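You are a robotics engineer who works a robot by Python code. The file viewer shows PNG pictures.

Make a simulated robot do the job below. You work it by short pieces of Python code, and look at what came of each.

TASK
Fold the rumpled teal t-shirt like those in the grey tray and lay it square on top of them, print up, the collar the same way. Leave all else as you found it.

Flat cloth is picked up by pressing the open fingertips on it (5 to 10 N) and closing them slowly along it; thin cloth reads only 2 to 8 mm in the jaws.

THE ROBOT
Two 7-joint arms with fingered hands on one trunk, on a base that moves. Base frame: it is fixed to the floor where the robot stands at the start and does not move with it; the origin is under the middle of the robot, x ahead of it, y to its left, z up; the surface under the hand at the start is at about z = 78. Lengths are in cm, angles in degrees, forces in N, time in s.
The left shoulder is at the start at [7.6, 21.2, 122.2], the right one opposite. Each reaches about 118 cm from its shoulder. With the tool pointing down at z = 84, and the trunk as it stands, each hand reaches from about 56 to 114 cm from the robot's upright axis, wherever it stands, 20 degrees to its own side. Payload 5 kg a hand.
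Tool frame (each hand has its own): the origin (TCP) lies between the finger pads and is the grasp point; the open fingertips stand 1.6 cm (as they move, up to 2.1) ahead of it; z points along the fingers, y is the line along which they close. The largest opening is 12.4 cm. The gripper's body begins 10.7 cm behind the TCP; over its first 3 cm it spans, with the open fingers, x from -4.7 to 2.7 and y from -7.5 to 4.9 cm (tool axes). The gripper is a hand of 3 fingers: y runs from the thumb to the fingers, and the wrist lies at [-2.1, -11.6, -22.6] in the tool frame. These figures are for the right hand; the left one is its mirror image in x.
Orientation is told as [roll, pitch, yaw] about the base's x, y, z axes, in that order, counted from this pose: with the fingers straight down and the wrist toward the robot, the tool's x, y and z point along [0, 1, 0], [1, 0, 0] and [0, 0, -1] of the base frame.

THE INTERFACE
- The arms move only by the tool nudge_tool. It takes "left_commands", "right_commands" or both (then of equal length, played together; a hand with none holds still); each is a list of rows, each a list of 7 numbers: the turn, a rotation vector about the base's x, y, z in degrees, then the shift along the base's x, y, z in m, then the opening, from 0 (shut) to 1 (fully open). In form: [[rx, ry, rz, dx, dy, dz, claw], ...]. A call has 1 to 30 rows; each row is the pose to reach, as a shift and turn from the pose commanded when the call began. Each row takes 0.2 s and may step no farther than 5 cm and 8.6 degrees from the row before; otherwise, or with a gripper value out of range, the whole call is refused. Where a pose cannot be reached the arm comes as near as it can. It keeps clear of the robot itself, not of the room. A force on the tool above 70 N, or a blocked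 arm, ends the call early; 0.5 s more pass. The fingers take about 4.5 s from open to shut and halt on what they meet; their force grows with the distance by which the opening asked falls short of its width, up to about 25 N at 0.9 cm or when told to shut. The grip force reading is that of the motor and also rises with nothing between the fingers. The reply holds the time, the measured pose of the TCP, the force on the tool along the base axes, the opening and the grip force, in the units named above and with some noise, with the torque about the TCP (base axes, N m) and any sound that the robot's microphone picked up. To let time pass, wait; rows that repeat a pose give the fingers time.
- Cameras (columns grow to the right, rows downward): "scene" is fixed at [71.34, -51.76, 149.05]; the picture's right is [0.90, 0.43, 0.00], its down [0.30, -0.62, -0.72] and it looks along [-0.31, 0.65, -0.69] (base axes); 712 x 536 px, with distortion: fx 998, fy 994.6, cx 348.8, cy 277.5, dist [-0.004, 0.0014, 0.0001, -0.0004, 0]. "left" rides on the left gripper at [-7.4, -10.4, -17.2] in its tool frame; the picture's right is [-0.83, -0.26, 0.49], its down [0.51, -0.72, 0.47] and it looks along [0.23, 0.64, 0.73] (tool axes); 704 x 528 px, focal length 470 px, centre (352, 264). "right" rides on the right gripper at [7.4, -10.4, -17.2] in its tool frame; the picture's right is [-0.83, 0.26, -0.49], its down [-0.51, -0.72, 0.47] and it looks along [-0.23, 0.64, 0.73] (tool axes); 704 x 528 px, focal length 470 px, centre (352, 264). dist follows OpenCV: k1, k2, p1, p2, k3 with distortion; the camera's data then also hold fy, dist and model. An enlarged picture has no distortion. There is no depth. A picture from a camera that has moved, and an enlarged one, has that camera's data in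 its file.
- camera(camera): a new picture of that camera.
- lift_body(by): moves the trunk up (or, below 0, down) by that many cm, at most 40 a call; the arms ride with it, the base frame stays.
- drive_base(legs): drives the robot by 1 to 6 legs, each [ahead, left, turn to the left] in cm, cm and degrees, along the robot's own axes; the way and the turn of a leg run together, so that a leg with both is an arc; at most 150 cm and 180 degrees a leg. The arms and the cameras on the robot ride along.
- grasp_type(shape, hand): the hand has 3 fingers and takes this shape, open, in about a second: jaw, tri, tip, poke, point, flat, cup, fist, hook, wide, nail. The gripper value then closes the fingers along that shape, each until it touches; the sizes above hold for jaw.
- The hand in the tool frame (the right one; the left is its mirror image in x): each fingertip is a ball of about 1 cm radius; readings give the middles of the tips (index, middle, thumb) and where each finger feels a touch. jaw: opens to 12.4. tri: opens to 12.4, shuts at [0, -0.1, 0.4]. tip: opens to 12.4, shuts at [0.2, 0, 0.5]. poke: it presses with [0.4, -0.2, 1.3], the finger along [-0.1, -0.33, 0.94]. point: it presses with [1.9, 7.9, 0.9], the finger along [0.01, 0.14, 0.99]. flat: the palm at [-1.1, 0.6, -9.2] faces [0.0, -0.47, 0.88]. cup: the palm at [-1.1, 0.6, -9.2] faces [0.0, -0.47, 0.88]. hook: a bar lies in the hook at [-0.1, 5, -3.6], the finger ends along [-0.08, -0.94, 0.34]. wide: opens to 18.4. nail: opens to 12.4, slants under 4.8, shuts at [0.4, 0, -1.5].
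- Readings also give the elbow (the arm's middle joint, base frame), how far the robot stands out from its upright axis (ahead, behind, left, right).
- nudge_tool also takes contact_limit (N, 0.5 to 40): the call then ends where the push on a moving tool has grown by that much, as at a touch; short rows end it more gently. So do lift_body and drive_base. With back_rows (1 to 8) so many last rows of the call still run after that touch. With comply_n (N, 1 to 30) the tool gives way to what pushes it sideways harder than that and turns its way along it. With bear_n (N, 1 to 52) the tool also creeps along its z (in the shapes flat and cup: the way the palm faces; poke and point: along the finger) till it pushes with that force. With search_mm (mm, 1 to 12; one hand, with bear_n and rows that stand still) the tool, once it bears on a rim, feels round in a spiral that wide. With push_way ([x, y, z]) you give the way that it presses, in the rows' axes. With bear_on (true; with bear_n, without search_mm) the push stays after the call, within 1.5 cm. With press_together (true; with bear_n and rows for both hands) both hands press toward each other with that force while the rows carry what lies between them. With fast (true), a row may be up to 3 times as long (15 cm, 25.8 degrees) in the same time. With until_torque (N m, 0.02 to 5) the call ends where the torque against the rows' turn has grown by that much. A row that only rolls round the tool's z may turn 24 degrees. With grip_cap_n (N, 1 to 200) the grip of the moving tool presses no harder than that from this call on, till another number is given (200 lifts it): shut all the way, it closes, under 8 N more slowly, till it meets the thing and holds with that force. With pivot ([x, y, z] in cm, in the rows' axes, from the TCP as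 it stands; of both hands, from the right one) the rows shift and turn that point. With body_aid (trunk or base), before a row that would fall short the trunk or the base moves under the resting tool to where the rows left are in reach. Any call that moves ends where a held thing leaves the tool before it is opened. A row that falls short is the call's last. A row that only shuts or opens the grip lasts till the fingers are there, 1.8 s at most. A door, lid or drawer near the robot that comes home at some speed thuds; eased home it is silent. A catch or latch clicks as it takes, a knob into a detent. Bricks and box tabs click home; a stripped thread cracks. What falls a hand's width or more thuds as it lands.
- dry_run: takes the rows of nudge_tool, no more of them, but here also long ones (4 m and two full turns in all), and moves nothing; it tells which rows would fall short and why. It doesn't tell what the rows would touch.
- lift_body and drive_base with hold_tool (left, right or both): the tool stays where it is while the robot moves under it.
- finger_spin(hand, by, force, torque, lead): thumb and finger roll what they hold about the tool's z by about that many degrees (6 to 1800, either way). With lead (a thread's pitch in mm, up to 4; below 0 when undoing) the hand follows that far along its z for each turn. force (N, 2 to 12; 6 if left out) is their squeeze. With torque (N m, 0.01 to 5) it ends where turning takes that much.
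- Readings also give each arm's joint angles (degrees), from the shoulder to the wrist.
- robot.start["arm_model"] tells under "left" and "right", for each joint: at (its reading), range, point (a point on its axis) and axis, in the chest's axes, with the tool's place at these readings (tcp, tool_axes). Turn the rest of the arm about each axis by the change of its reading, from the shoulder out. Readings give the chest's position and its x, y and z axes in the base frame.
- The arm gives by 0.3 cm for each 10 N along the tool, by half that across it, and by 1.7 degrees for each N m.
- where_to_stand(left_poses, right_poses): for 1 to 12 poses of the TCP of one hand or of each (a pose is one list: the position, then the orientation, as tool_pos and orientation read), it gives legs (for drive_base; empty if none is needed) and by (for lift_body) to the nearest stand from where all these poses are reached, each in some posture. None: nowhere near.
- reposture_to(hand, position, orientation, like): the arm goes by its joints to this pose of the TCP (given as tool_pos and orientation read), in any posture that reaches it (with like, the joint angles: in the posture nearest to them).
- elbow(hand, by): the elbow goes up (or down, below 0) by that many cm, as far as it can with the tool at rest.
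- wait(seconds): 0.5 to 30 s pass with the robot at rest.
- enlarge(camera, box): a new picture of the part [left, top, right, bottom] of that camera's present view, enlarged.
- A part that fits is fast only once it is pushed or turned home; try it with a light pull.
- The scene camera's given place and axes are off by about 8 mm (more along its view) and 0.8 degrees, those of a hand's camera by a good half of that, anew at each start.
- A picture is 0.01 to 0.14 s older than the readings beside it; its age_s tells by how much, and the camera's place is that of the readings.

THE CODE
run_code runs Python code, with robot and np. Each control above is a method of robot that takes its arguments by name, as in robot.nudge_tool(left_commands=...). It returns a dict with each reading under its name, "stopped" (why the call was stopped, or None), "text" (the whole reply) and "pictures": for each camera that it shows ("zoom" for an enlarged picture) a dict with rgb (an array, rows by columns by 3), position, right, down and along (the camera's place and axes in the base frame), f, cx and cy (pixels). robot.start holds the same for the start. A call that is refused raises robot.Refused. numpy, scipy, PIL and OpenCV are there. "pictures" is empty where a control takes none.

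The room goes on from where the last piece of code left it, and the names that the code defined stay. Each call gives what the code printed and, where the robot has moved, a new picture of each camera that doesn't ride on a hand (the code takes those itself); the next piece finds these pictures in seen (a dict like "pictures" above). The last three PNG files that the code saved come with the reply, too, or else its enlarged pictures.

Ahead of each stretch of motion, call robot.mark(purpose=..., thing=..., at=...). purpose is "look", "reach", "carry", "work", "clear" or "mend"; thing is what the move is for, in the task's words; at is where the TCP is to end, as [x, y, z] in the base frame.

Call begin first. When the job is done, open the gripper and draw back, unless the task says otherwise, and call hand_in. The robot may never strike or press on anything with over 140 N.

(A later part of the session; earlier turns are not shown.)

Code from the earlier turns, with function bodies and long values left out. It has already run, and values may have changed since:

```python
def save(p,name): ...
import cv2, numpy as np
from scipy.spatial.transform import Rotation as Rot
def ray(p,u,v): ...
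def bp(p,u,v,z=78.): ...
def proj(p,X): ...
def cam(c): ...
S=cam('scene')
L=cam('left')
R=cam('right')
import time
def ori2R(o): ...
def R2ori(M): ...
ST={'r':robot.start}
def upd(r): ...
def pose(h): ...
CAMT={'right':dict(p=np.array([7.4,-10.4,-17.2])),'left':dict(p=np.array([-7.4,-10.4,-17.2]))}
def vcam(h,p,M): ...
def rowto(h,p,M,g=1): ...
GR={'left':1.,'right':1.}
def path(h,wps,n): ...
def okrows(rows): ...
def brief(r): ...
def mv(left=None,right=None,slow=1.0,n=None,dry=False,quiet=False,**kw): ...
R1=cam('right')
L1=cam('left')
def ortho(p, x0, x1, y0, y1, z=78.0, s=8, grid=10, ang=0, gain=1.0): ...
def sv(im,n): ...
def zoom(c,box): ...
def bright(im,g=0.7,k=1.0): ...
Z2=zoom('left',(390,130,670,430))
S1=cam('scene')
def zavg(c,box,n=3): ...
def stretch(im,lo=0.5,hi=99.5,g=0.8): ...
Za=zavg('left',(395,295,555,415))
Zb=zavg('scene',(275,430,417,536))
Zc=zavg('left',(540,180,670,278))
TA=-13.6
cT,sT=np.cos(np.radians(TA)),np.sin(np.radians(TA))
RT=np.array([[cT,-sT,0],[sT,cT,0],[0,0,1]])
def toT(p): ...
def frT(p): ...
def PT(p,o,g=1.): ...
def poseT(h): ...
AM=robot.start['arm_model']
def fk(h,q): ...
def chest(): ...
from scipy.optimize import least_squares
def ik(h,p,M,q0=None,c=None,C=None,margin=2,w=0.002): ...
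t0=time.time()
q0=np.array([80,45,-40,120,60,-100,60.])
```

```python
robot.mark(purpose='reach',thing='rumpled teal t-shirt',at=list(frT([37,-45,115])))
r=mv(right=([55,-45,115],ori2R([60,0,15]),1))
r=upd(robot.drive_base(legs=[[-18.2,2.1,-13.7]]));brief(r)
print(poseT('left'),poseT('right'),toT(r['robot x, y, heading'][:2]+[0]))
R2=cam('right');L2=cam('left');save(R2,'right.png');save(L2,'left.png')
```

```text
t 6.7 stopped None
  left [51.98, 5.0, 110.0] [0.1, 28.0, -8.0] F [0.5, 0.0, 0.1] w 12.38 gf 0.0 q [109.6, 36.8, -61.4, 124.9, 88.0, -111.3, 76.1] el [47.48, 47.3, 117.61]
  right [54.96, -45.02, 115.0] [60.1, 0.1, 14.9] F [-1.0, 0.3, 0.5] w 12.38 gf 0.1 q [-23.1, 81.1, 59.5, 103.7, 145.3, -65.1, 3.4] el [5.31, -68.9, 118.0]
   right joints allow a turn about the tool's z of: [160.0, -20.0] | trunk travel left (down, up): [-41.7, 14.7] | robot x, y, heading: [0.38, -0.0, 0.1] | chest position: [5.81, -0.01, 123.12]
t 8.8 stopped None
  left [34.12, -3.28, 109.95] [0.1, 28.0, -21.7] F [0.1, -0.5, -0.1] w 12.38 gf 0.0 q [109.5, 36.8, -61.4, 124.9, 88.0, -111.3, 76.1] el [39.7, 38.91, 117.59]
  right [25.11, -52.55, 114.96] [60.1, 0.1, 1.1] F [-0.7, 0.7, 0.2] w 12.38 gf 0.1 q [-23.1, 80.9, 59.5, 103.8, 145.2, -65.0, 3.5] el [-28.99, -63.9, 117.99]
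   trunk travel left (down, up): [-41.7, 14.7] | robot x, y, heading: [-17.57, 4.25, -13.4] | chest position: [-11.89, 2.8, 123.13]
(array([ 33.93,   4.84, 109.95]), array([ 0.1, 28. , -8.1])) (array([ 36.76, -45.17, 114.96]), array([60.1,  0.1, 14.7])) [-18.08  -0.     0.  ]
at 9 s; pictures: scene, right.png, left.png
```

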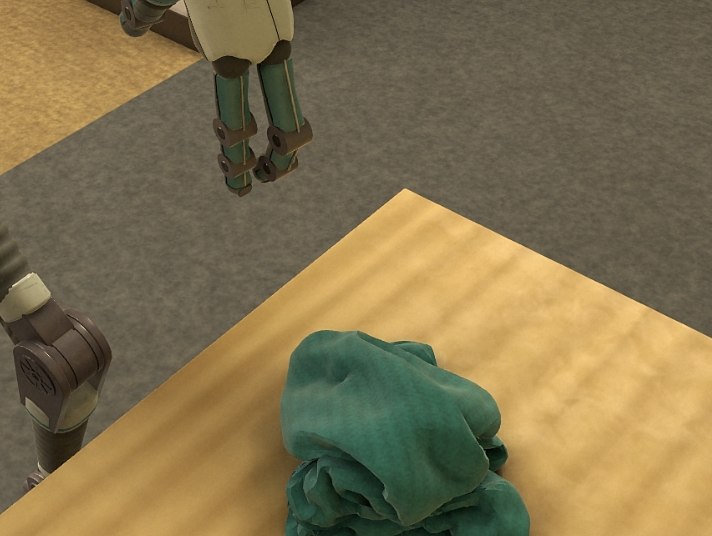

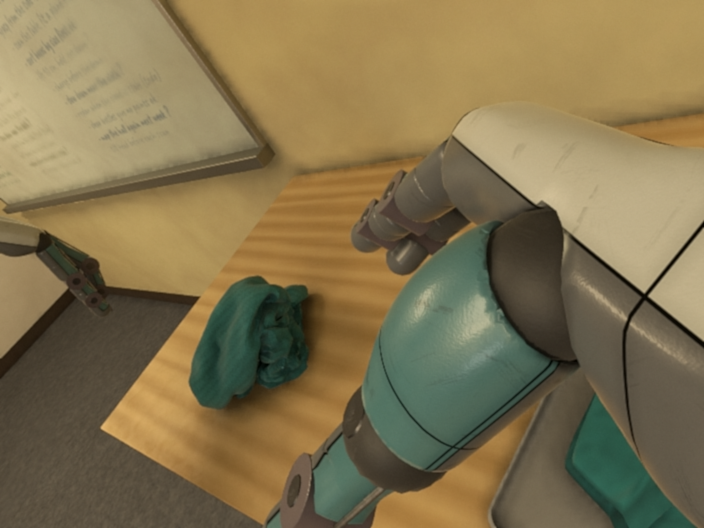

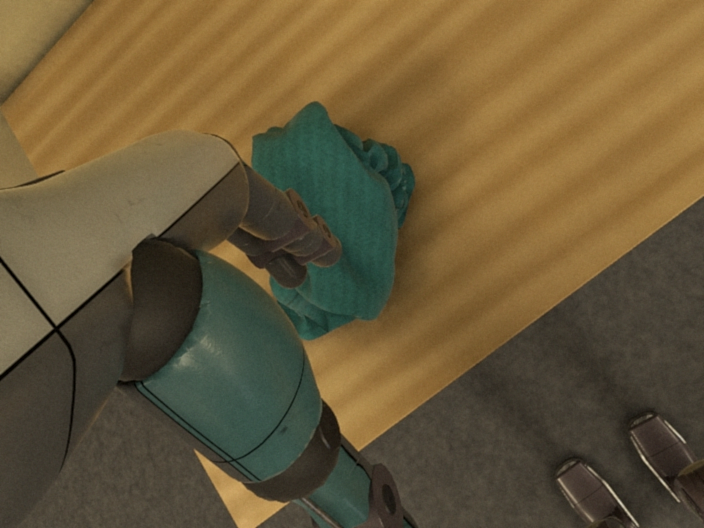

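```python
def tri(*obs):
    A=np.zeros((3,3));b=np.zeros(3)
    for p,u,v in obs:
        d=ray(p,u,v);Pm=np.eye(3)-np.outer(d,d);A+=Pm;b+=Pm@p['position']
    X=np.linalg.solve(A,b)
    return toT(X),[round(float(np.linalg.norm(np.cross(X-p['position'],ray(p,u,v)))),2) for p,u,v in obs]
print('near left',tri((S1,405,188),(R2,100,428),(L2,243,535)))
print('near left',tri((S1,405,188),(R2,100,428)))
print('far left',tri((L,375,70),(L1,138,40),(R2,297,174),(L2,0,105)))
print('tray corner',tri((R,540,468),(R1,150,58)))
Zd=zavg('left',(255,255,395,360));sv(stretch(Zd['rgb']),'a.png')
Ze=zavg('right',(165,265,365,415));sv(stretch(Ze['rgb']),'b.png')
Zf=zavg('right',(470,360,704,528));sv(stretch(Zf['rgb']),'c.png')
```

```text
near left (array([28.23, 41.35, 76.78]), [0.93, 1.22, 0.78])
near left (array([28.02, 42.65, 76.32]), [0.95, 0.95])
far left (array([103.26,  39.92,  78.3 ]), [1.38, 0.39, 1.93, 0.41])
tray corner (array([ 82.68, -45.09,  79.81]), [0.08, 0.08])
at 9 s; pictures: a.png, b.png, c.png
```

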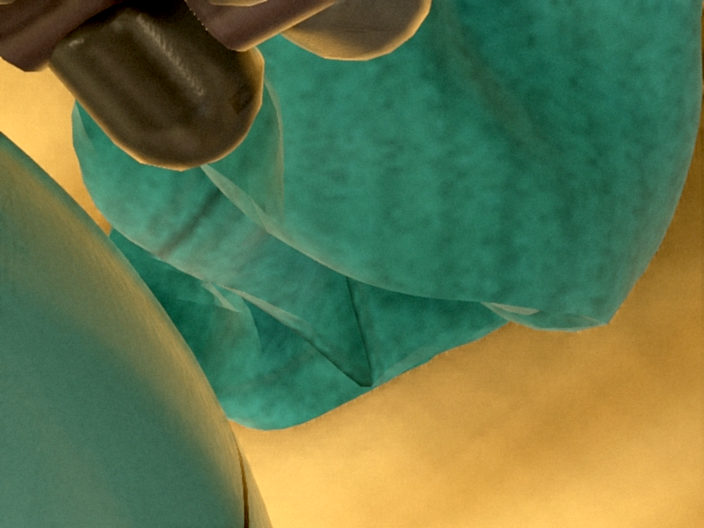

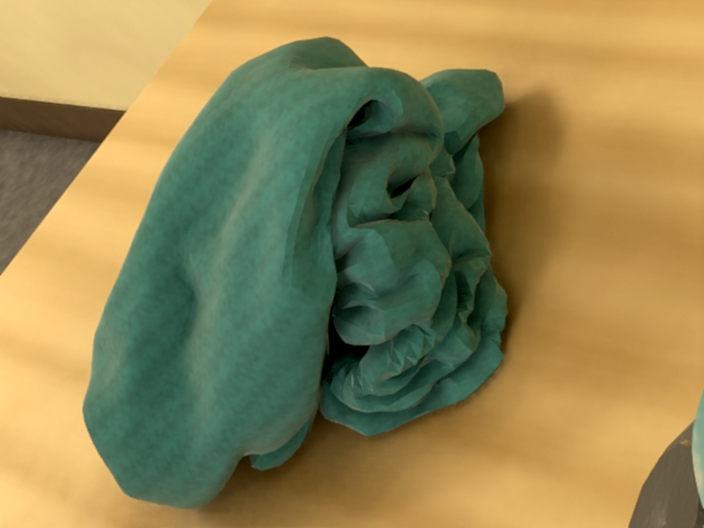

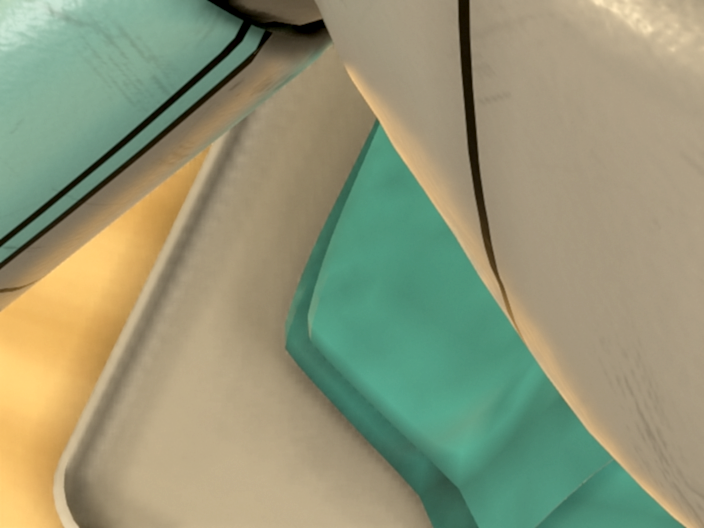

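```python
print('tip',tri((Za,412,460),(Zd,370,386)))
print('band',tri((Za,262,307),(Zd,160,253)))
print('overhang tip',tri((Z2,456,488),(Zd,607,323)))
print('lower',tri((Za,290,462),(Zd,275,428)))
for z in (80,):
    a=ortho(Za,35,55,5,25,z=z,s=30,grid=2,ang=TA);b=ortho(Zd,35,55,5,25,z=z,s=30,grid=2,ang=TA)
sv(stretch(np.hstack([a,b])),'a.png')
```

```text
tip (array([40.71, 15.32, 79.71]), [0.12, 0.12])
band (array([45.38, 16.54, 82.76]), [0.16, 0.16])
overhang tip (array([38.22,  9.24, 82.44]), [0.01, 0.01])
lower (array([41.49, 18.07, 78.92]), [0.1, 0.1])
at 9 s; pictures: a.png
```

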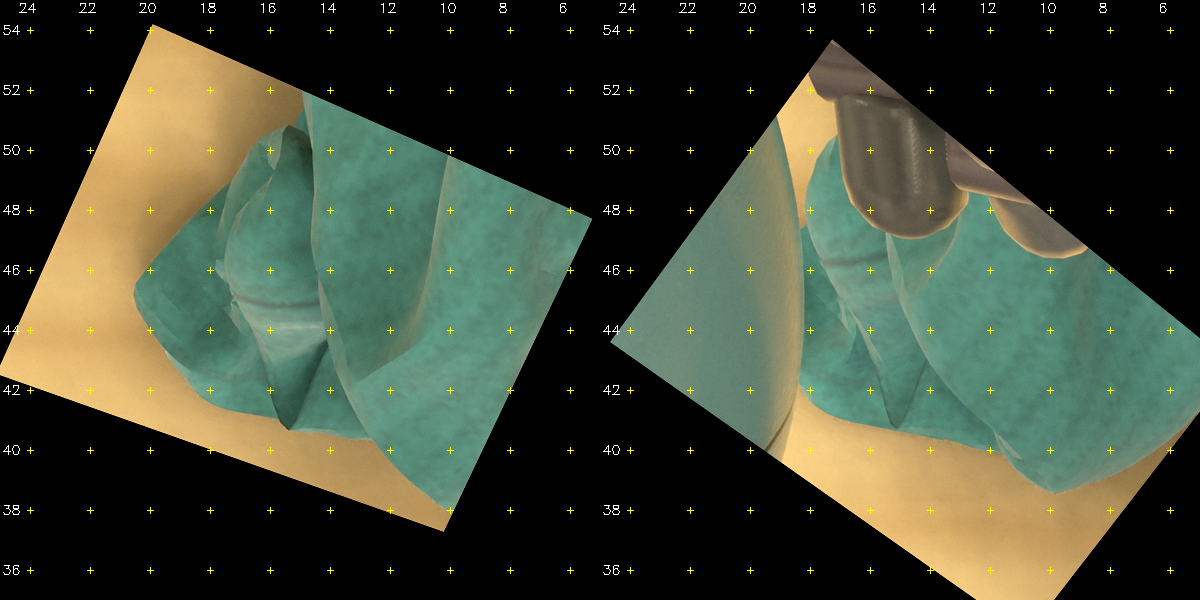

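```python
def mark(p,t,at): robot.mark(purpose=p,thing=t,at=[float(x) for x in frT(at)])
SH='rumpled teal t-shirt'
mark('reach',SH,[43.3,16.7,80])
r=mv(left=[PT([41.5,15.5,95],[0,6,0],0.7),PT([43.3,16.7,86],[0,0,0],0.6)],slow=1.3)
L3=cam('left');save(L3,'left.png')
print(poseT('left'))
print(proj(L3,[frT([40.7,15.3,79.7]),frT([45.4,16.5,82.8])]))
```

```text
t 11.5 stopped None
  left [45.93, 6.08, 86.08] [0.1, 0.1, -13.7] F [0.4, -0.5, 0.1] w 7.39 gf 0.1 q [94.4, 58.4, -82.7, 131.6, 35.9, -78.3, 76.9] el [29.02, 54.71, 111.09]
  right [25.02, -52.53, 114.99] [60.1, 0.1, 1.1] F [-0.8, 0.6, 0.4] w 12.38 gf 0.1 q [-23.1, 80.9, 59.5, 103.8, 145.3, -65.0, 3.5] el [-28.99, -63.9, 117.99]
   left joints allow a turn about the tool's z of: [240.0, -90.0] | trunk travel left (down, up): [-41.7, 14.7] | robot x, y, heading: [-17.58, 4.26, -13.4] | chest position: [-12.03, 2.84, 123.17]
(array([43.21, 16.71, 86.08]), array([ 0.1,  0.1, -0.1]))
[[444.68 429.57]
 [369.16 342.34]]
at 11 s; pictures: scene, left.png
```

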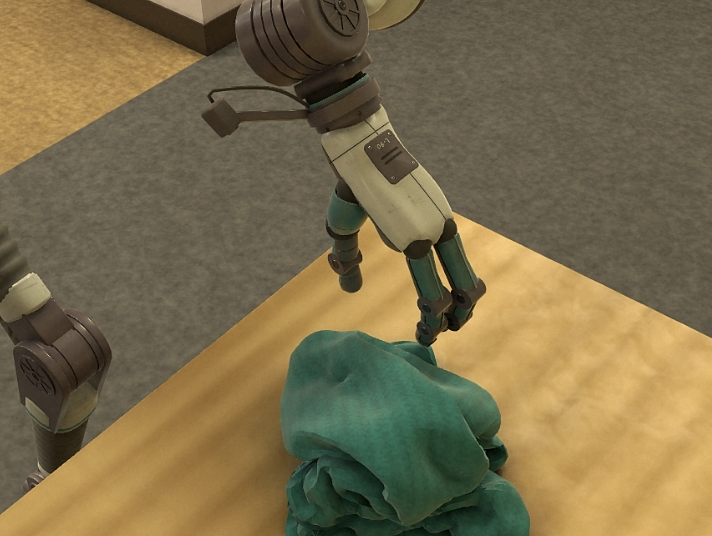

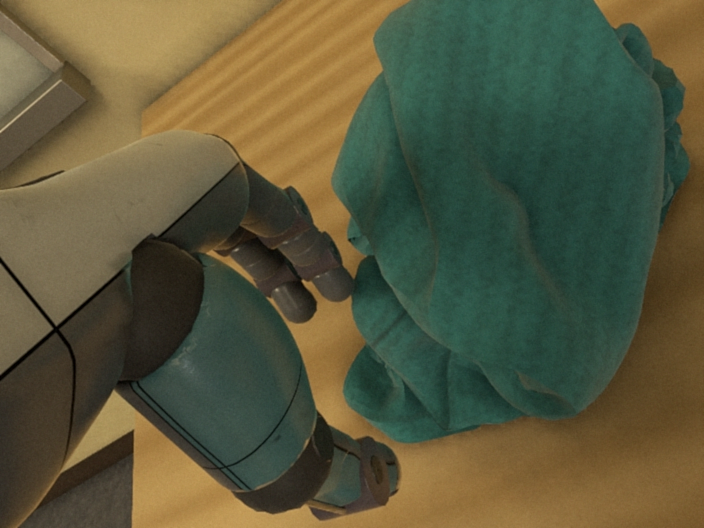

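```python
Zg=zavg('left',(335,290,535,440));sv(stretch(Zg['rgb']),'a.png')
r=mv(left=PT([43.3,16.7,79.2],[0,0,0],0.6),n=8,contact_limit=4)
print(poseT('left'),r['left_fingertips'])
save(cam('left'),'left.png')
```

```text
t 15.2 stopped stopped in row 8 (left hand): the force on the tool changed by as much as was asked; the commanded pose now lies on the row's line, as far along as the tool got
  left [46.02, 6.07, 79.47] [-0.3, -0.4, -13.7] F [0.7, 0.8, 1.6] w 7.46 gf 0.1 q [89.0, 57.4, -85.6, 128.2, 28.1, -73.7, 79.1] el [28.29, 54.31, 108.2]
  right [25.0, -52.53, 114.98] [60.1, 0.1, 1.1] F [-0.9, 0.9, 0.5] w 12.38 gf 0.0 q [-23.1, 80.9, 59.5, 103.8, 145.3, -65.0, 3.5] el [-28.99, -63.9, 117.99]
   left joints allow a turn about the tool's z of: [240.0, -90.0] | trunk travel left (down, up): [-41.7, 14.7] | robot x, y, heading: [-17.58, 4.26, -13.4] | chest position: [-12.04, 2.85, 123.16] | stopped in row 8 (left hand): the force on the tool changed by as much as was asked; the commanded pose now lies on the row's line, as far along as the tool got
(array([43.3 , 16.72, 79.47]), array([-0.3, -0.4, -0.1])) [[-0.85, 4.67, 0.53], [1.53, 4.69, 0.52], [-0.03, -4.84, 0.33]]
at 15 s; pictures: scene, a.png, left.png
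```

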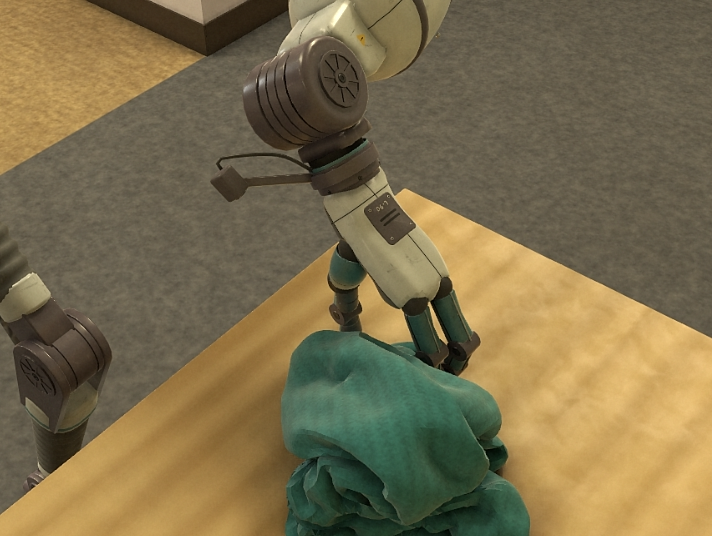

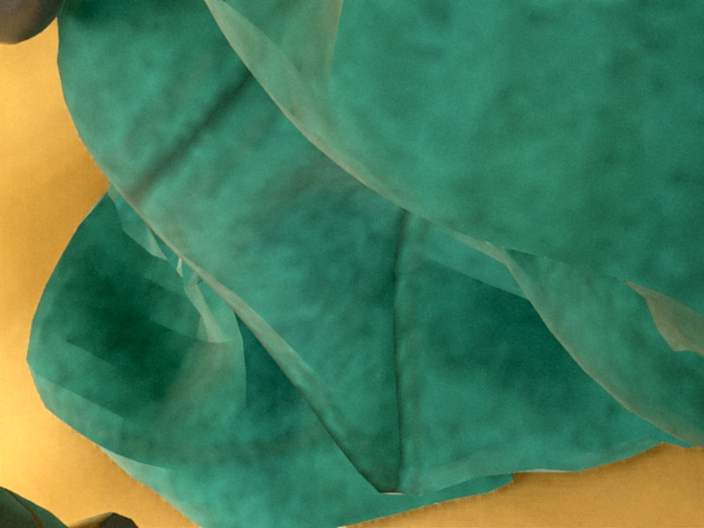

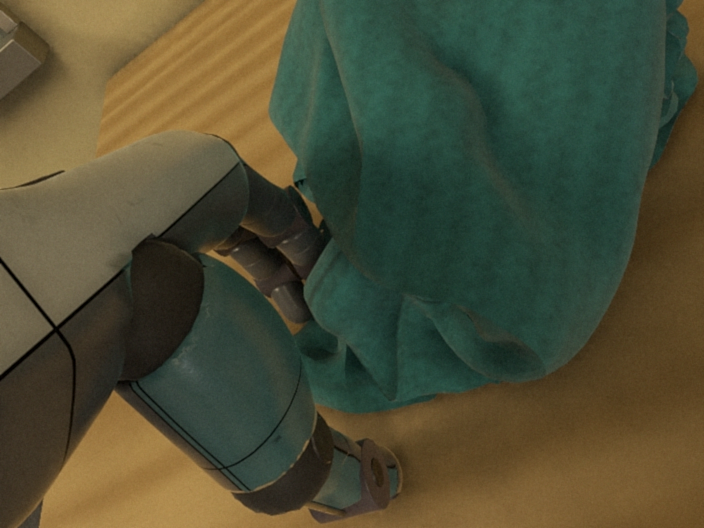

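```python
def grip(left=None,right=None,n=6,hold=2,quiet=False,**kw):
    rows={}
    for h,g in(('left',left),('right',right)):
        if g is None: continue
        gs=list(np.linspace(GR[h],g,n+1)[1:])+[g]*hold
        rows[h+'_commands']=[[0,0,0,0,0,0,float(x)] for x in gs]
    r=upd(robot.nudge_tool(**rows,**kw))
    for h,g in(('left',left),('right',right)):
        if g is not None: GR[h]=g
    if not quiet: brief(r)
    return r
r=grip(left=0,n=6,hold=2,bear_n=4)
print(poseT('left'),r['left_fingertips'])
save(cam('left'),'left.png')
```

```text
t 19.2 stopped None
  left [46.03, 6.06, 79.47] [-0.3, -0.4, -13.7] F [0.0, 1.2, 5.0] w 0.6 gf 25.1 q [88.9, 57.4, -85.5, 128.1, 28.1, -73.7, 79.0] el [28.29, 54.31, 108.2]
  right [24.97, -52.52, 115.01] [60.1, 0.1, 1.1] F [-1.0, 0.9, 0.5] w 12.38 gf 0.1 q [-23.1, 80.9, 59.5, 103.8, 145.3, -65.0, 3.5] el [-28.99, -63.9, 117.99]
   left_mean force: [0.68, 0.17, 3.41] | right_mean force: [-0.85, 0.87, 0.47] | left joints allow a turn about the tool's z of: [240.0, -90.0] | trunk travel left (down, up): [-41.7, 14.7] | robot x, y, heading: [-17.58, 4.26, -13.4] | chest position: [-12.08, 2.85, 123.16]
(array([43.31, 16.71, 79.47]), array([-0.3, -0.4, -0.1])) [[-0.91, 1.33, 0.27], [1.55, 1.1, 0.35], [-0.04, -0.92, 0.18]]
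at 20 s; pictures: scene, left.png
```

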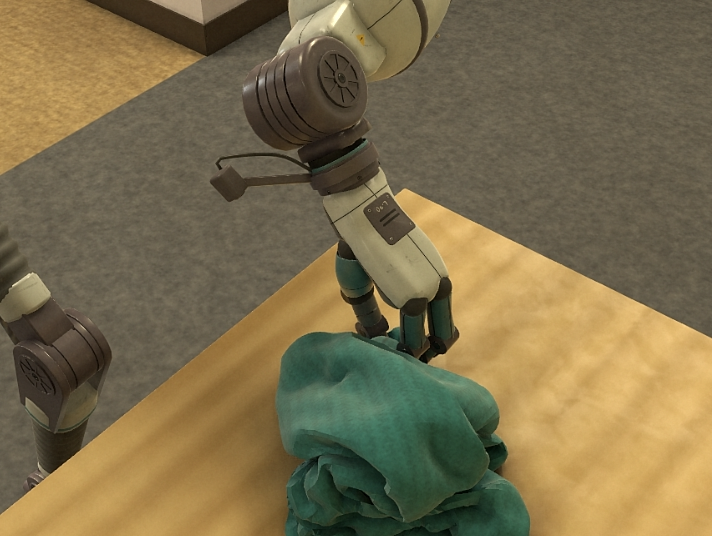

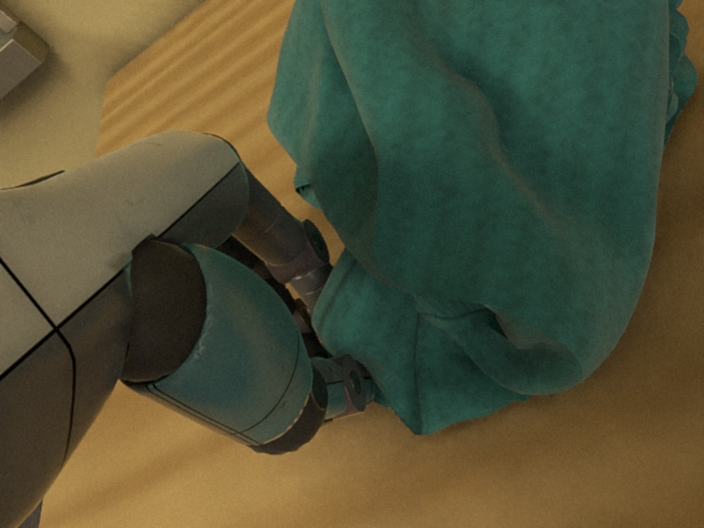

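```python
for o in ([-65,0,10],[-45,-20,0],[0,-50,-30],[-60,0,20]):
    for z in (155,172):
        p,M,_=PT([52,8,z],o)
        q,e,pts=ik('left',p,M);print(o,z,q.round(),round(e,1),toT(pts[3]))
mv(left=[PT([44,16.5,92],[0,0,0],0),PT([50,10,130],[-35,0,5],0),PT([52,8,158],[-65,0,10],0)],dry=True)
```

```text
[-65, 0, 10] 155 [125.  44. -42. 104.  82. -74.  95.] 0.0 [ 24.79  52.82 128.68]
[-65, 0, 10] 172 [140.  33. -40.  81.  83. -84.  88.] 0.0 [ 26.97  44.82 140.26]
[-45, -20, 0] 155 [128.  43. -45. 102.  79. -74.  70.] 0.0 [ 24.98  52.05 130.98]
[-45, -20, 0] 172 [144.  31. -43.  79.  81. -84.  61.] 0.0 [ 26.51  43.77 142.44]
[0, -50, -30] 155 [132.  48. -54. 113.  63. -60.  43.] 0.0 [ 21.81  54.94 132.44]
[0, -50, -30] 172 [144.  36. -49.  91.  70. -69.  31.] 0.0 [ 24.49  47.28 141.81]
[-60, 0, 20] 155 [129.  43. -46. 105.  75. -82. 103.] 0.0 [ 25.03  51.79 131.64]
[-60, 0, 20] 172 [145.  32. -44.  82.  76. -91.  94.] 0.0 [ 26.12  43.92 142.97]
23 every row is in reach
left fingertips at the last pose, as now bent (base frame): [[53.7, -5.3, 158.3], [53.4, -4.2, 156.1], [51.5, -4.6, 157.8]]
at 23 s; pictures: scene
```

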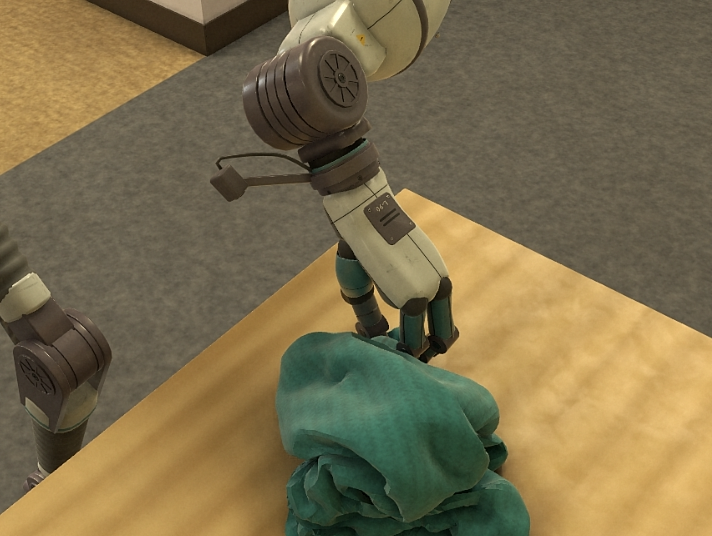

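```python
mark('work',SH,[52,8,158])
r=mv(left=[PT([44,16.5,92],[0,0,0],0),PT([50,10,130],[-35,0,5],0),PT([52,8,158],[-65,0,10],0)],n=30)
R3=cam('right');save(R3,'right.png');L4=cam('left');save(L4,'left.png')
```

```text
t 29.5 stopped None
  left [52.45, -4.43, 157.75] [-64.9, 0.3, -3.9] F [0.9, -0.3, -1.3] w 0.43 gf 24.8 q [128.1, 43.9, -44.2, 100.5, 84.4, -73.9, 94.6] el [36.29, 45.1, 131.3]
  right [25.05, -52.53, 114.98] [60.1, 0.1, 1.1] F [-0.7, 0.8, 0.5] w 12.38 gf 0.2 q [-23.4, 81.0, 59.0, 103.7, 145.4, -64.8, 3.1] el [-29.0, -63.91, 118.31]
   left joints allow a turn about the tool's z of: [220.0, -120.0] | trunk travel left (down, up): [-41.7, 14.7] | robot x, y, heading: [-17.58, 4.26, -13.4] | chest position: [-12.08, 2.88, 123.5]
at 30 s; pictures: scene, right.png, left.png
```

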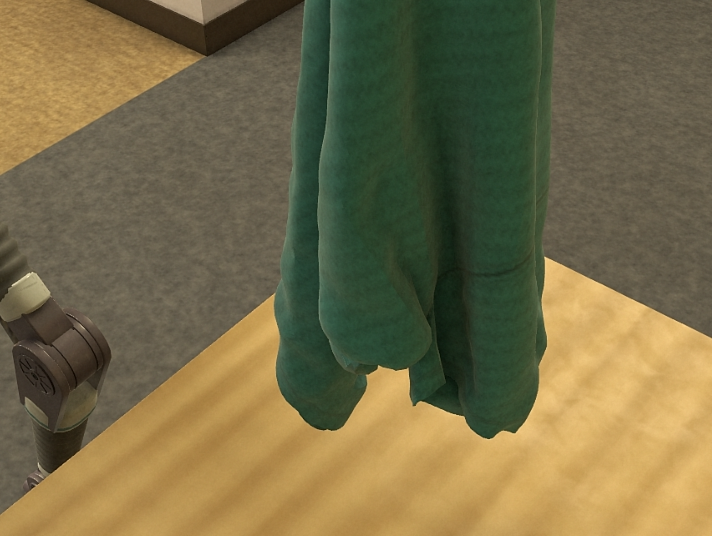

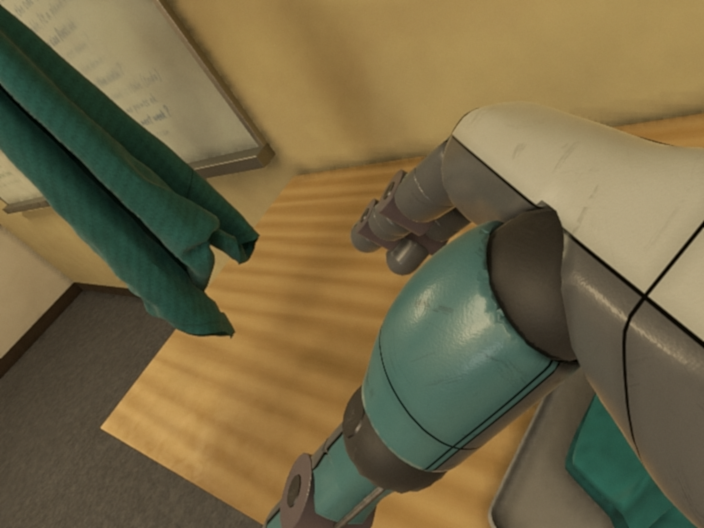

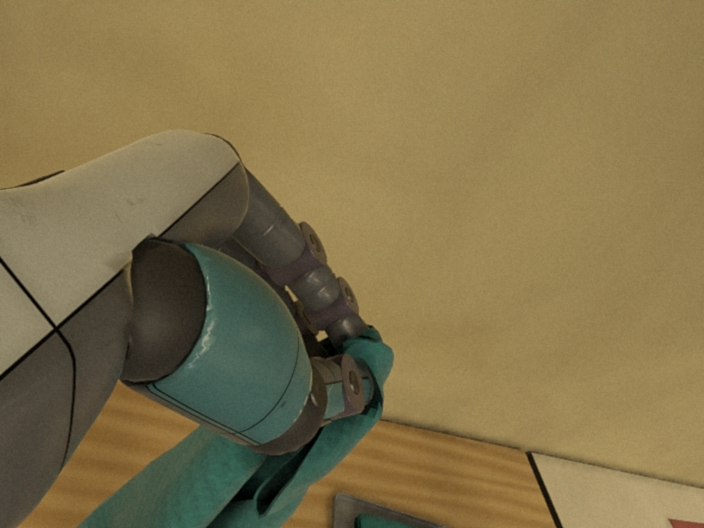

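```python
Sa=zavg('scene',(250,200,580,448));sv(stretch(Sa['rgb']),'a.png')
Ra=zavg('right',(60,150,320,345));sv(stretch(Ra['rgb']),'b.png')
Rb=zavg('right',(0,0,280,210));sv(stretch(Rb['rgb']),'c.png')
S3=cam('scene');R3=cam('right')
print(tri((S3,325,430),(R3,232,334)),tri((S3,500,436),(R3,245,262)))
```

```text
(array([49.39,  2.94, 88.71]), [1.64, 1.64]) (array([61.45,  8.3 , 92.02]), [1.36, 1.36])
at 33 s; pictures: a.png, b.png, c.png
```

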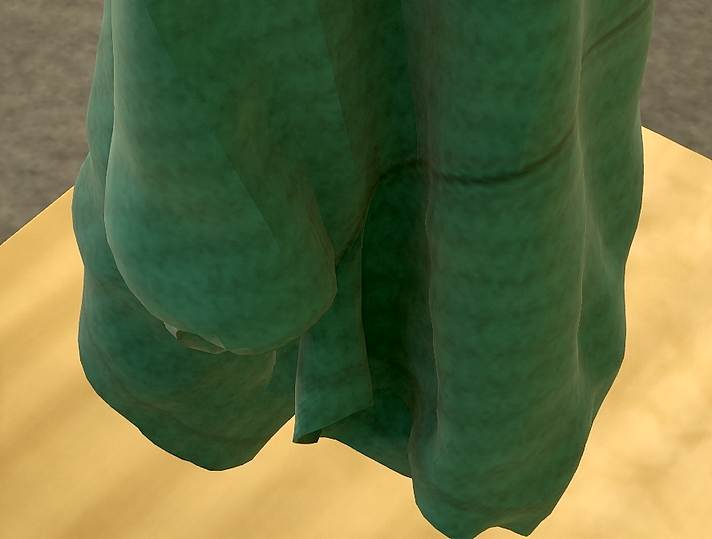

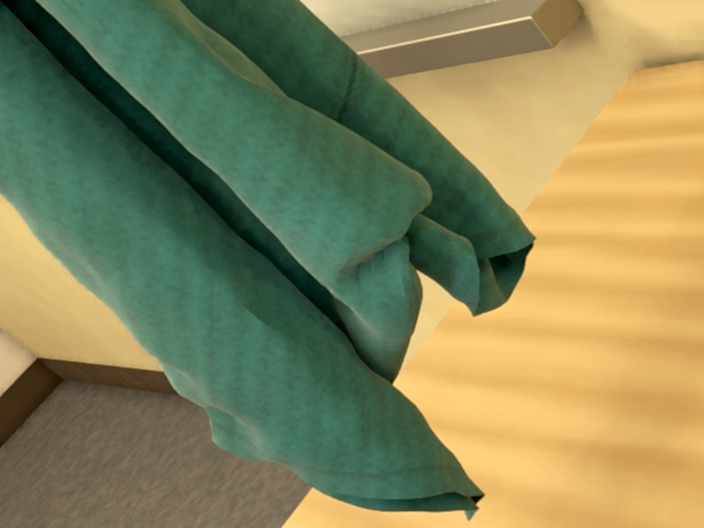

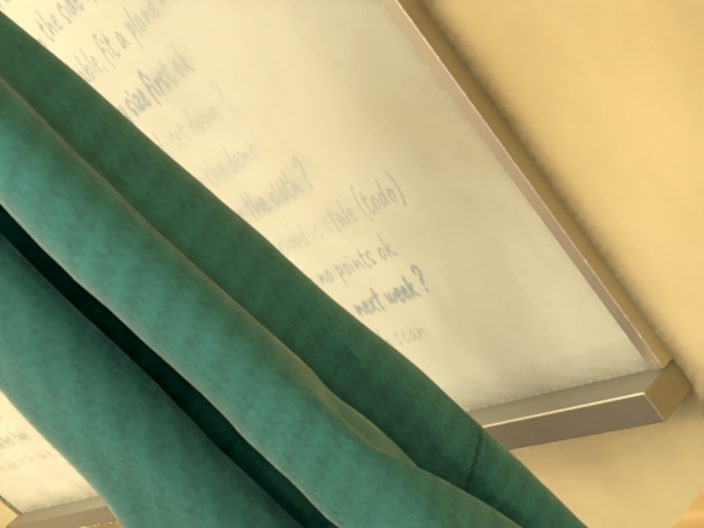

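```python
from scipy.ndimage import map_coordinates,gaussian_filter
def woodness(im):
    f=im.astype(float)+4
    return np.log(f[...,0]/f[...,2])
TB=dict(xn=29.3,yl=40.2,xf=103.0,ang=0.,z=77.9)
def edge_pts(name,tb,n=120):
    t=np.linspace(0,1,n)
    if name=='near': P=np.c_[np.full(n,tb['xn']),tb['yl']-t*150,np.full(n,tb['z'])]
    if name=='far': P=np.c_[np.full(n,tb['xf']),tb['yl']-t*150,np.full(n,tb['z'])]
    if name=='left': P=np.c_[tb['xn']+t*(tb['xf']-tb['xn']),np.full(n,tb['yl']),np.full(n,tb['z'])]
    return P@RT.T
def extract(p,name,rad=22):
    P=edge_pts(name,TB);ok=((P-p['position'])@p['along'])>5;P=P[ok]
    if len(P)<3: return np.zeros((0,2))
    uv=proj(p,P);H,W=p['rgb'].shape[:2]
    d=uv[-1]-uv[0];d/=np.linalg.norm(d);nrm=np.array([-d[1],d[0]])
    w=gaussian_filter(woodness(p['rgb']),1.0);out=[]
    for q in uv:
        s=np.arange(-rad,rad+.1,.5);pts=q+s[:,None]*nrm
        if pts[:,0].min()<1 or pts[:,1].min()<1 or pts[:,0].max()>W-2 or pts[:,1].max()>H-2: continue
        prof=np.mean([map_coordinates(w,[pts[:,1]+k*d[1]-.5,pts[:,0]+k*d[0]-.5],order=1,mode='nearest') for k in(-3,0,3)],0)
        g=np.abs(np.gradient(prof));i=g.argmax()
        if g[i]>0.012 and 2<i<len(s)-3: out.append(pts[i])
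    out=np.array(out).reshape(-1,2)
    if len(out)<6: return np.zeros((0,2))
    best=None;rs=np.random.RandomState(0)
    for _ in range(300):
        a,b=out[rs.choice(len(out),2,replace=False)];e=b-a;e/=np.linalg.norm(e)
        if abs(e@d)<0.998: continue
        inl=np.abs((out-a)@np.array([-e[1],e[0]]))<0.9
        if best is None or inl.sum()>best.sum(): best=inl
    return out[best] if best is not None and best.sum()>=6 else np.zeros((0,2))
VIEWS=[('scene',S1),('left',L),('left',L1),('left',L2),('left',L3),('left',L4),('right',R),('right',R1),('right',R2)]
EO=[];tiles=[]
for i,(c,p) in enumerate(VIEWS):
    im=p['rgb'].copy()
    for nm,col in(('near',(255,0,0)),('left',(0,0,255)),('far',(0,255,255))):
        e=extract(p,nm)
        if len(e): EO.append((i,nm,e))
        for q in e: cv2.circle(im,(int(q[0]),int(q[1])),3,col,-1)
    tiles.append(cv2.resize(im,(470,352)))
sv(np.vstack([np.hstack(tiles[i:i+3]) for i in(0,3,6)]),'a.png')
print([(i,nm,len(e)) for i,nm,e in EO])
```

```text
[(0, 'near', 39), (0, 'left', 59), (1, 'left', 59), (1, 'far', 10), (2, 'near', 11), (2, 'left', 25), (3, 'near', 37), (3, 'left', 27), (3, 'far', 13), (4, 'left', 24), (4, 'far', 18), (5, 'far', 43), (6, 'far', 24), (7, 'far', 18), (8, 'near', 37), (8, 'left', 83), (8, 'far', 29)]
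at 33 s; pictures: a.png
```

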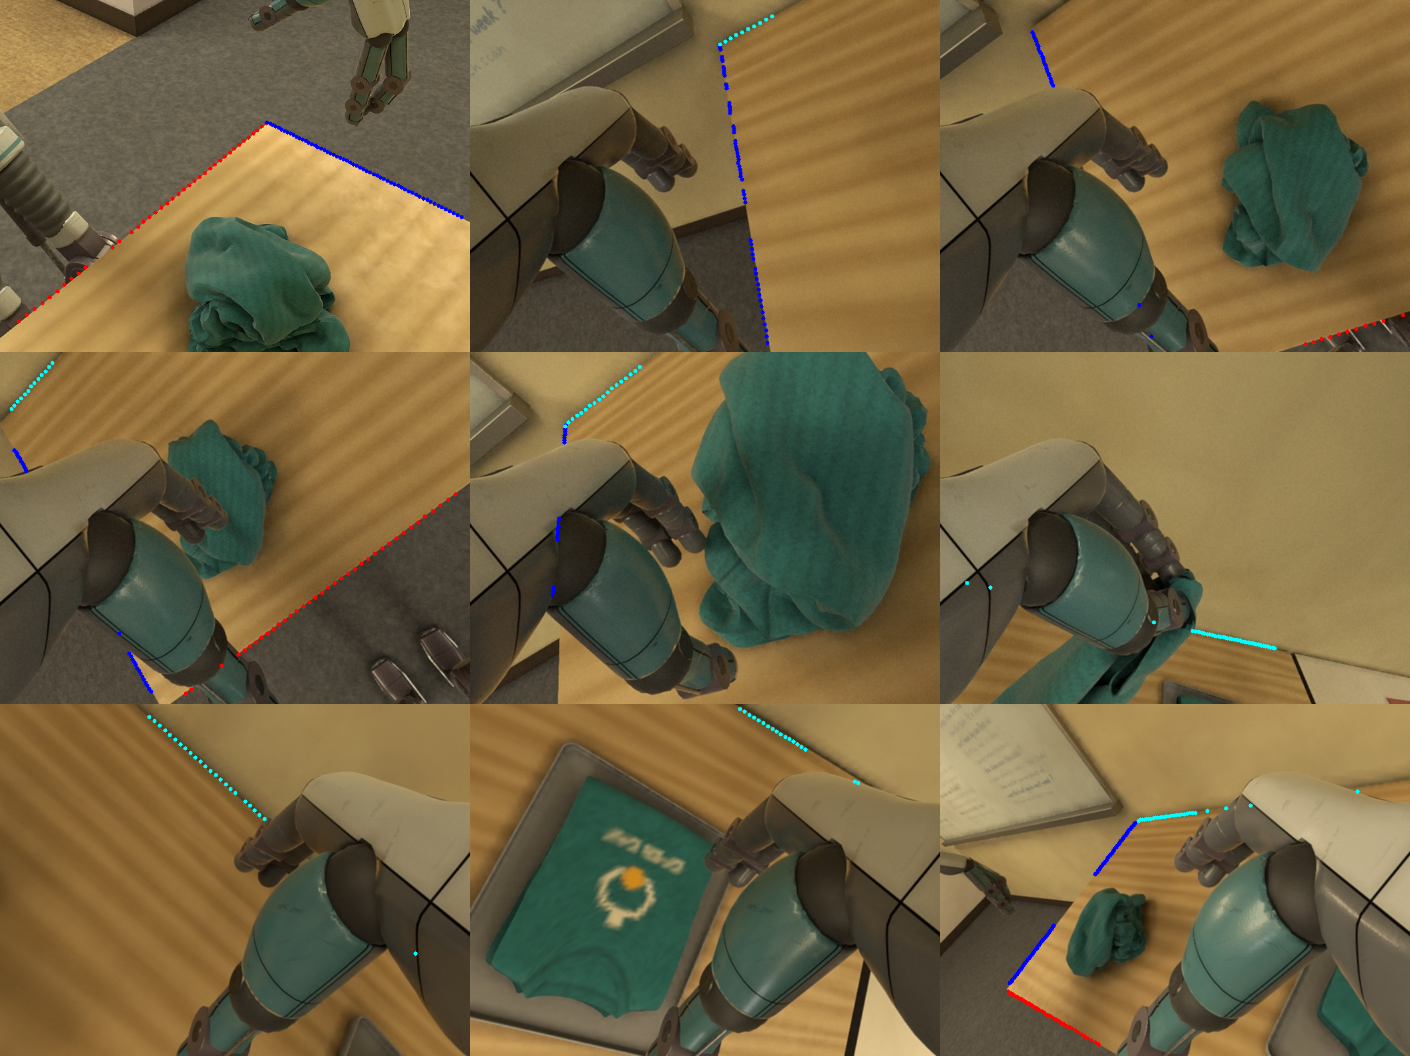

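```python
def corr(p,x):
    B=np.array([p['right'],p['down'],p['along']]).T
    return dict(p,position=np.array(p['position'])+B@x[:3],**dict(zip(('right','down','along'),(B@Rot.from_rotvec(x[3:6],degrees=True).as_matrix()).T)))
idc=dict(position=np.zeros(3))
def toolcam(h): return vcam(h,np.zeros(3),np.eye(3))
FO=[('left',toolcam('left'),[-0.85,4.67,0.53],(336,284)),('left',toolcam('left'),[1.53,4.69,0.52],(297,305)),
    ('left',toolcam('left'),[-0.97,7.19,0.38],(322,248)),('left',toolcam('left'),[1.53,7.24,0.44],(287,270)),
    ('right',toolcam('right'),[0.93,7.09,0.33],(368,235)),('right',toolcam('right'),[-1.56,7.2,0.46],(404,257))]
def tipw(p,o,t): return np.array(p)+ori2R(o)@np.array(t)
FO+=[('scene',S1,tipw([52.03,4.95,109.99],[0,28.2,-8.1],[-0.97,7.19,0.38]),(535,179)),('scene',S1,tipw([52.03,4.95,109.99],[0,28.2,-8.1],[0,-7.21,0.19]),(390,35)),
     ('scene',S1,tipw([34.12,-3.28,109.95],[0.1,28,-21.7],[-0.97,7.19,0.38]),(239,184)),
     ('scene',S1,tipw([45.93,6.08,86.08],[0.1,0.1,-13.7],[-0.03,-4.84,0.33]),(351,282)),('scene',S1,tipw([45.93,6.08,86.08],[0.1,0.1,-13.7],[-0.85,4.67,0.53]),(426,336)),
     ('scene',S1,tipw([59.64,23.4,96.85],[0.2,0.4,0],[0,-7.21,0.19]),(535,124)),('scene',S1,tipw([59.64,23.4,96.85],[0.2,0.4,0],[-0.97,7.19,0.38]),(693,172)),
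     ('right',R2,tipw([34.12,-3.28,109.95],[0.1,28,-21.7],[-0.97,7.19,0.38]),(103,308))]
for c,p,X,uv in FO: print(c,proj(p,X)-uv)
CI={'scene':0,'left':1,'right':2}
def resid(x,verbose=False):
    out=[];tb=x[18:23]
    Ra_=Rot.from_euler('z',TA+tb[3],degrees=True).as_matrix()
    for k,(i,nm,e) in enumerate(EO):
        c,p=VIEWS[i];q=corr(p,x[6*CI[c]:6*CI[c]+6])
        q=corr(q,x[23+6*i:29+6*i])
        A={'near':[[tb[0],0,tb[4]],[tb[0],-10,tb[4]]],'far':[[tb[2],0,tb[4]],[tb[2],-10,tb[4]]],'left':[[50,tb[1],tb[4]],[60,tb[1],tb[4]]]}[nm]
        A=np.array(A)@Ra_.T-q['position'];n=np.cross(A[0],A[1]);n/=np.linalg.norm(n)
        d=q['along']+np.outer((e[:,0]-q['cx'])/q['f'],q['right'])+np.outer((e[:,1]-q['cy'])/q.get('fy',q['f']),q['down'])
        rr=(d@n)*q['f']
        if verbose: print(i,nm,rr.mean().round(1),rr.std().round(1))
        out+=list(rr/np.sqrt(len(e))*1.5/(2. if nm=='far' else 1))
    for c,p,X,uv in FO:
        e=proj(corr(p,x[6*CI[c]:6*CI[c]+6]),X)-uv
        if verbose: print(c,e)
        out+=list(e/(5 if c=='scene' else 2.5))
    out+=list(x[:3]/0.7)+list(x[3:6]/0.6)+list(x[6:18]/0.4)+[(tb[4]-77.9)/0.25]
    out+=list(x[23:]/np.tile([.2,.2,.2,.12,.12,.12],len(VIEWS)))
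    return np.array(out)
x0=np.r_[np.zeros(18),29.3,40.2,103,0,77.9,np.zeros(6*len(VIEWS))]
s=least_squares(resid,x0);XC=s.x
print(XC[:18].reshape(3,6),XC[18:23],s.cost);_=resid(XC,True)
```

```text
left [ 4.54 -5.3 ]
left [ 6.05 -3.99]
left [ 7.51 -5.96]
left [ 6.28 -4.83]
right [7.39 6.08]
right [7.18 6.99]
scene [-20.52  -4.69]
scene [-18.78  -6.69]
scene [-24.27  -3.24]
scene [-22.29  -3.44]
scene [-19.64  -3.12]
scene [-19.21  -5.87]
scene [-22.    -4.21]
right [11.22  5.26]
[[-0.47 -0.11 -0.2   0.12 -0.78 -0.49]
 [ 0.55 -0.11 -0.09  0.41 -0.52 -0.37]
 [ 0.18  0.25  0.43 -0.25  0.55 -0.03]] [ 28.67  38.69 104.9    1.    77.99] 28.691060896086604
0 near 0.0 0.4
0 left 0.0 0.3
1 left 0.2 0.7
1 far 1.2 0.6
2 near -0.1 0.3
2 left 0.1 2.0
3 near -0.1 0.3
3 left 0.0 0.3
3 far -0.3 0.5
4 left -0.2 2.0
4 far 1.0 0.8
5 far -0.5 0.8
6 far -1.3 1.0
7 far 0.5 0.3
8 near 0.3 0.7
8 left 0.2 0.4
8 far -1.0 0.9
left [-1.9  -0.06]
left [-0.13  0.87]
left [ 1.98 -0.75]
left [1.03 0.  ]
right [-0.12 -1.07]
right [0.27 0.39]
scene [0.54 0.62]
scene [ 3.46 -1.96]
scene [-2.52 -0.08]
scene [-3.59 -0.19]
scene [-1.24  0.79]
scene [ 0.84 -0.99]
scene [-1.41  1.83]
right [2.39 1.66]
at 33 s; pictures: none, as the robot has not moved
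```

```python
TA=-12.6
cT,sT=np.cos(np.radians(TA)),np.sin(np.radians(TA))
RT=np.array([[cT,-sT,0],[sT,cT,0],[0,0,1]])
def cx_(c): return XC[6*CI[c]:6*CI[c]+6]
def rawcam(c): return robot.camera(camera=c)['pictures'][c]
def cam(c): return corr(rawcam(c),cx_(c))
def fixz(z,base,c):
    b2=corr(base,cx_(c))
    B=np.array([base['right'],base['down'],base['along']]).T;B2=np.array([b2['right'],b2['down'],b2['along']]).T
    D=B2@np.linalg.inv(B)
    return dict(z,position=z['position']+b2['position']-base['position'],right=D@z['right'],down=D@z['down'],along=D@z['along'])
def zoom(c,box):
    z=robot.enlarge(camera=c,box=[int(b) for b in box])['pictures']['zoom']
    return fixz(z,rawcam(c),c)
print({k:v for k,v in Ra.items() if k!='rgb'},{k:v for k,v in R3.items() if k!='rgb'})
for h in('left','right'):
    c=corr(toolcam(h),cx_(h));CAMT[h]=dict(p=c['position'],right=c['right'],down=c['down'],along=c['along'])
R1c=corr(R1,cx_('right'));R2c=corr(R2,cx_('right'));Rc=corr(R,cx_('right'))
Zfc=fixz(Zf,R2,'right')
Sa=zavg('scene',(250,200,580,448));Ra=zavg('right',(60,150,320,345))
print('hem corner',tri((Sa,220,470),(Ra,478,505)))
print('cuff',tri((Sa,526,535),(Ra,535,238)),tri((Sa,295,442),(Ra,474,316)))
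print('lobe',tri((Sa,250,353),(Ra,425,205)))
print('stack corner',tri((R1c,25,384),(Zfc,290,348)),tri((R1c,33,392),(Zfc,312,338)))
print('tray corner',tri((Rc,540,468),(R1c,150,58)))
```

```text
{'position': array([ 14.86, -64.06, 129.87]), 'right': array([ 0.28, -0.83, -0.48]), 'down': array([-0.73,  0.14, -0.67]), 'along': array([ 0.63,  0.53, -0.57]), 'f': 1272.2, 'cx': 790.6, 'cy': 308.7, 'age_s': 0.095} {'position': array([ 14.86, -64.06, 129.87]), 'right': array([ 0.28, -0.83, -0.48]), 'down': array([-0.73,  0.14, -0.67]), 'along': array([ 0.63,  0.53, -0.57]), 'f': 469.9, 'cx': 352.0, 'cy': 264.0, 'age_s': 0.095}
hem corner (array([49.34,  3.42, 86.95]), [0.15, 0.15])
cuff (array([62.74,  1.71, 95.8 ]), [0.02, 0.02]) (array([55.51, -0.5 , 96.99]), [0.12, 0.12])
lobe (array([ 56.21,  -3.77, 104.67]), [0.22, 0.22])
stack corner (array([ 45.87, -46.07,  80.53]), [0.13, 0.13]) (array([ 45.72, -47.08,  82.33]), [0.11, 0.11])
tray corner (array([ 81.82, -47.47,  79.68]), [0.17, 0.17])
at 33 s; pictures: 093_zoom.png, 095_zoom.png, 097_zoom.png
```

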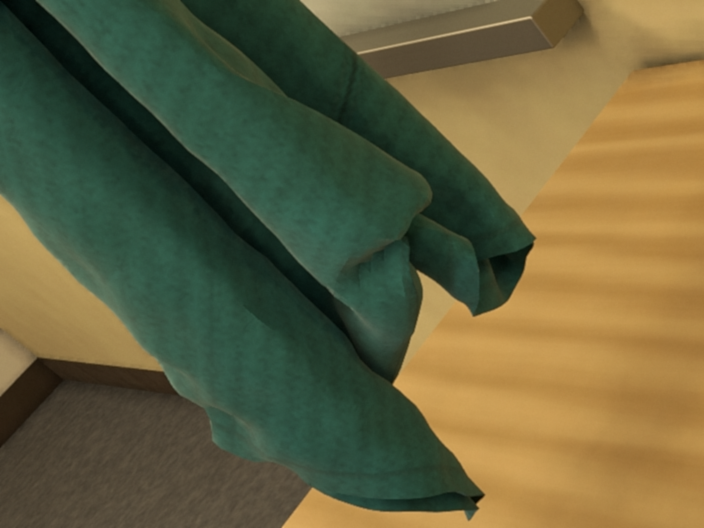

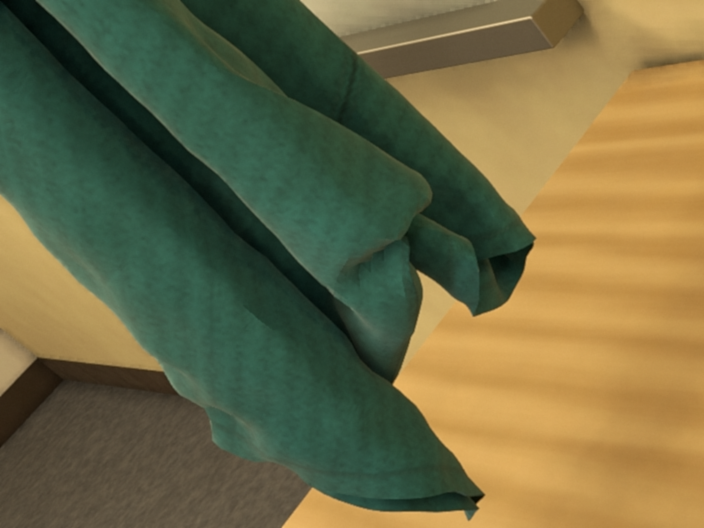

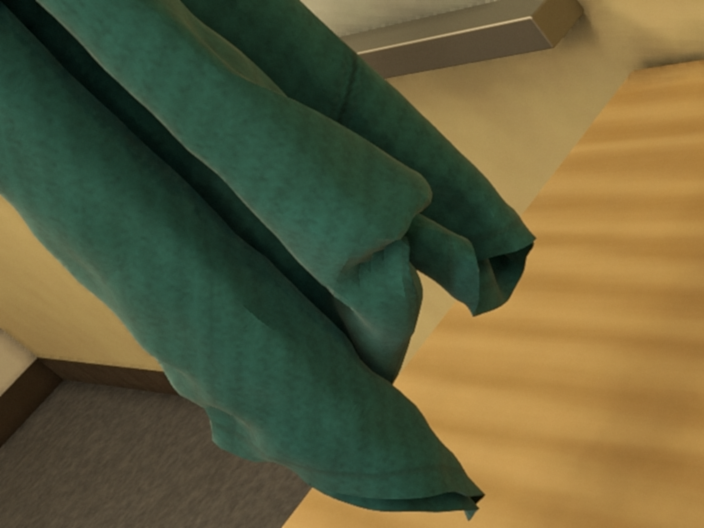

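```python
R3=cam('right');S3=cam('scene');L4=cam('left')
for z in (110,120,125,130,140,150,158):
    X=frT([54,1,z]);print(z,proj(R3,X),proj(S3,X),proj(L4,X))
for p,o in (([38,-35,112],[90,0,15]),([38,-35,112],[85,-20,15]),([36,-38,110],[80,-20,10]),([35,-40,112],[80,-35,10])):
    pp,M,_=PT(p,o);c=vcam('right',pp,M)
    print(p,o,toT(c['position']),proj(c,[frT([52,4,z]) for z in (87,110,135,158)]).round().tolist(),ik('right',pp,M)[:2])
La=zavg('left',(60,330,400,528));sv(stretch(La['rgb']),'a.png')
```

```text
110 [163.06 210.04] [386.95 235.92] [148.04 605.92]
120 [105.34 149.45] [391.32  93.76] [180.97 577.47]
125 [ 71.89 114.35] [393.97   7.79] [200.5 560.6]
130 [34.69 75.31] [397.01 -91.11] [222.61 541.5 ]
140 [-53.75 -17.51] [ 404.7  -341.36] [276.94 494.57]
150 [-167.69 -137.1 ] [ 415.7  -699.11] [350.79 430.76]
158 [-285.58 -260.82] [  428.61 -1118.94] [432.21 360.43]
[38, -35, 112] [90, 0, 15] [ 32.4  -53.87 118.89] [[421.0, 372.0], [280.0, 292.0], [95.0, 187.0], [-116.0, 67.0]] (array([ 18.71,  70.24,   9.83, 108.28, 157.38, -55.34,   6.98]), np.float64(0.001552787741891957))
[38, -35, 112] [85, -20, 15] [ 30.08 -53.81 116.31] [[417.0, 454.0], [305.0, 325.0], [176.0, 177.0], [51.0, 34.0]] (array([ 25.37,  57.77,  11.9 , 106.75, 150.83, -60.3 ,  -5.31]), np.float64(0.0010216661331385157))
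[36, -38, 110] [80, -20, 10] [ 25.87 -55.35 115.6 ] [[355.0, 443.0], [254.0, 316.0], [132.0, 165.0], [8.0, 10.0]] (array([  8.53,  64.26,  21.87, 109.43, 156.78, -54.42, -15.16]), np.float64(0.0009256601441351721))
[35, -40, 112] [80, -35, 10] [ 23.88 -57.52 114.05] [[358.0, 519.0], [284.0, 366.0], [207.0, 208.0], [140.0, 70.0]] (array([ 15.61,  55.14,  23.7 , 106.99, 155.48, -61.58, -22.59]), np.float64(0.0008018612676172895))
at 33 s; pictures: a.png
```

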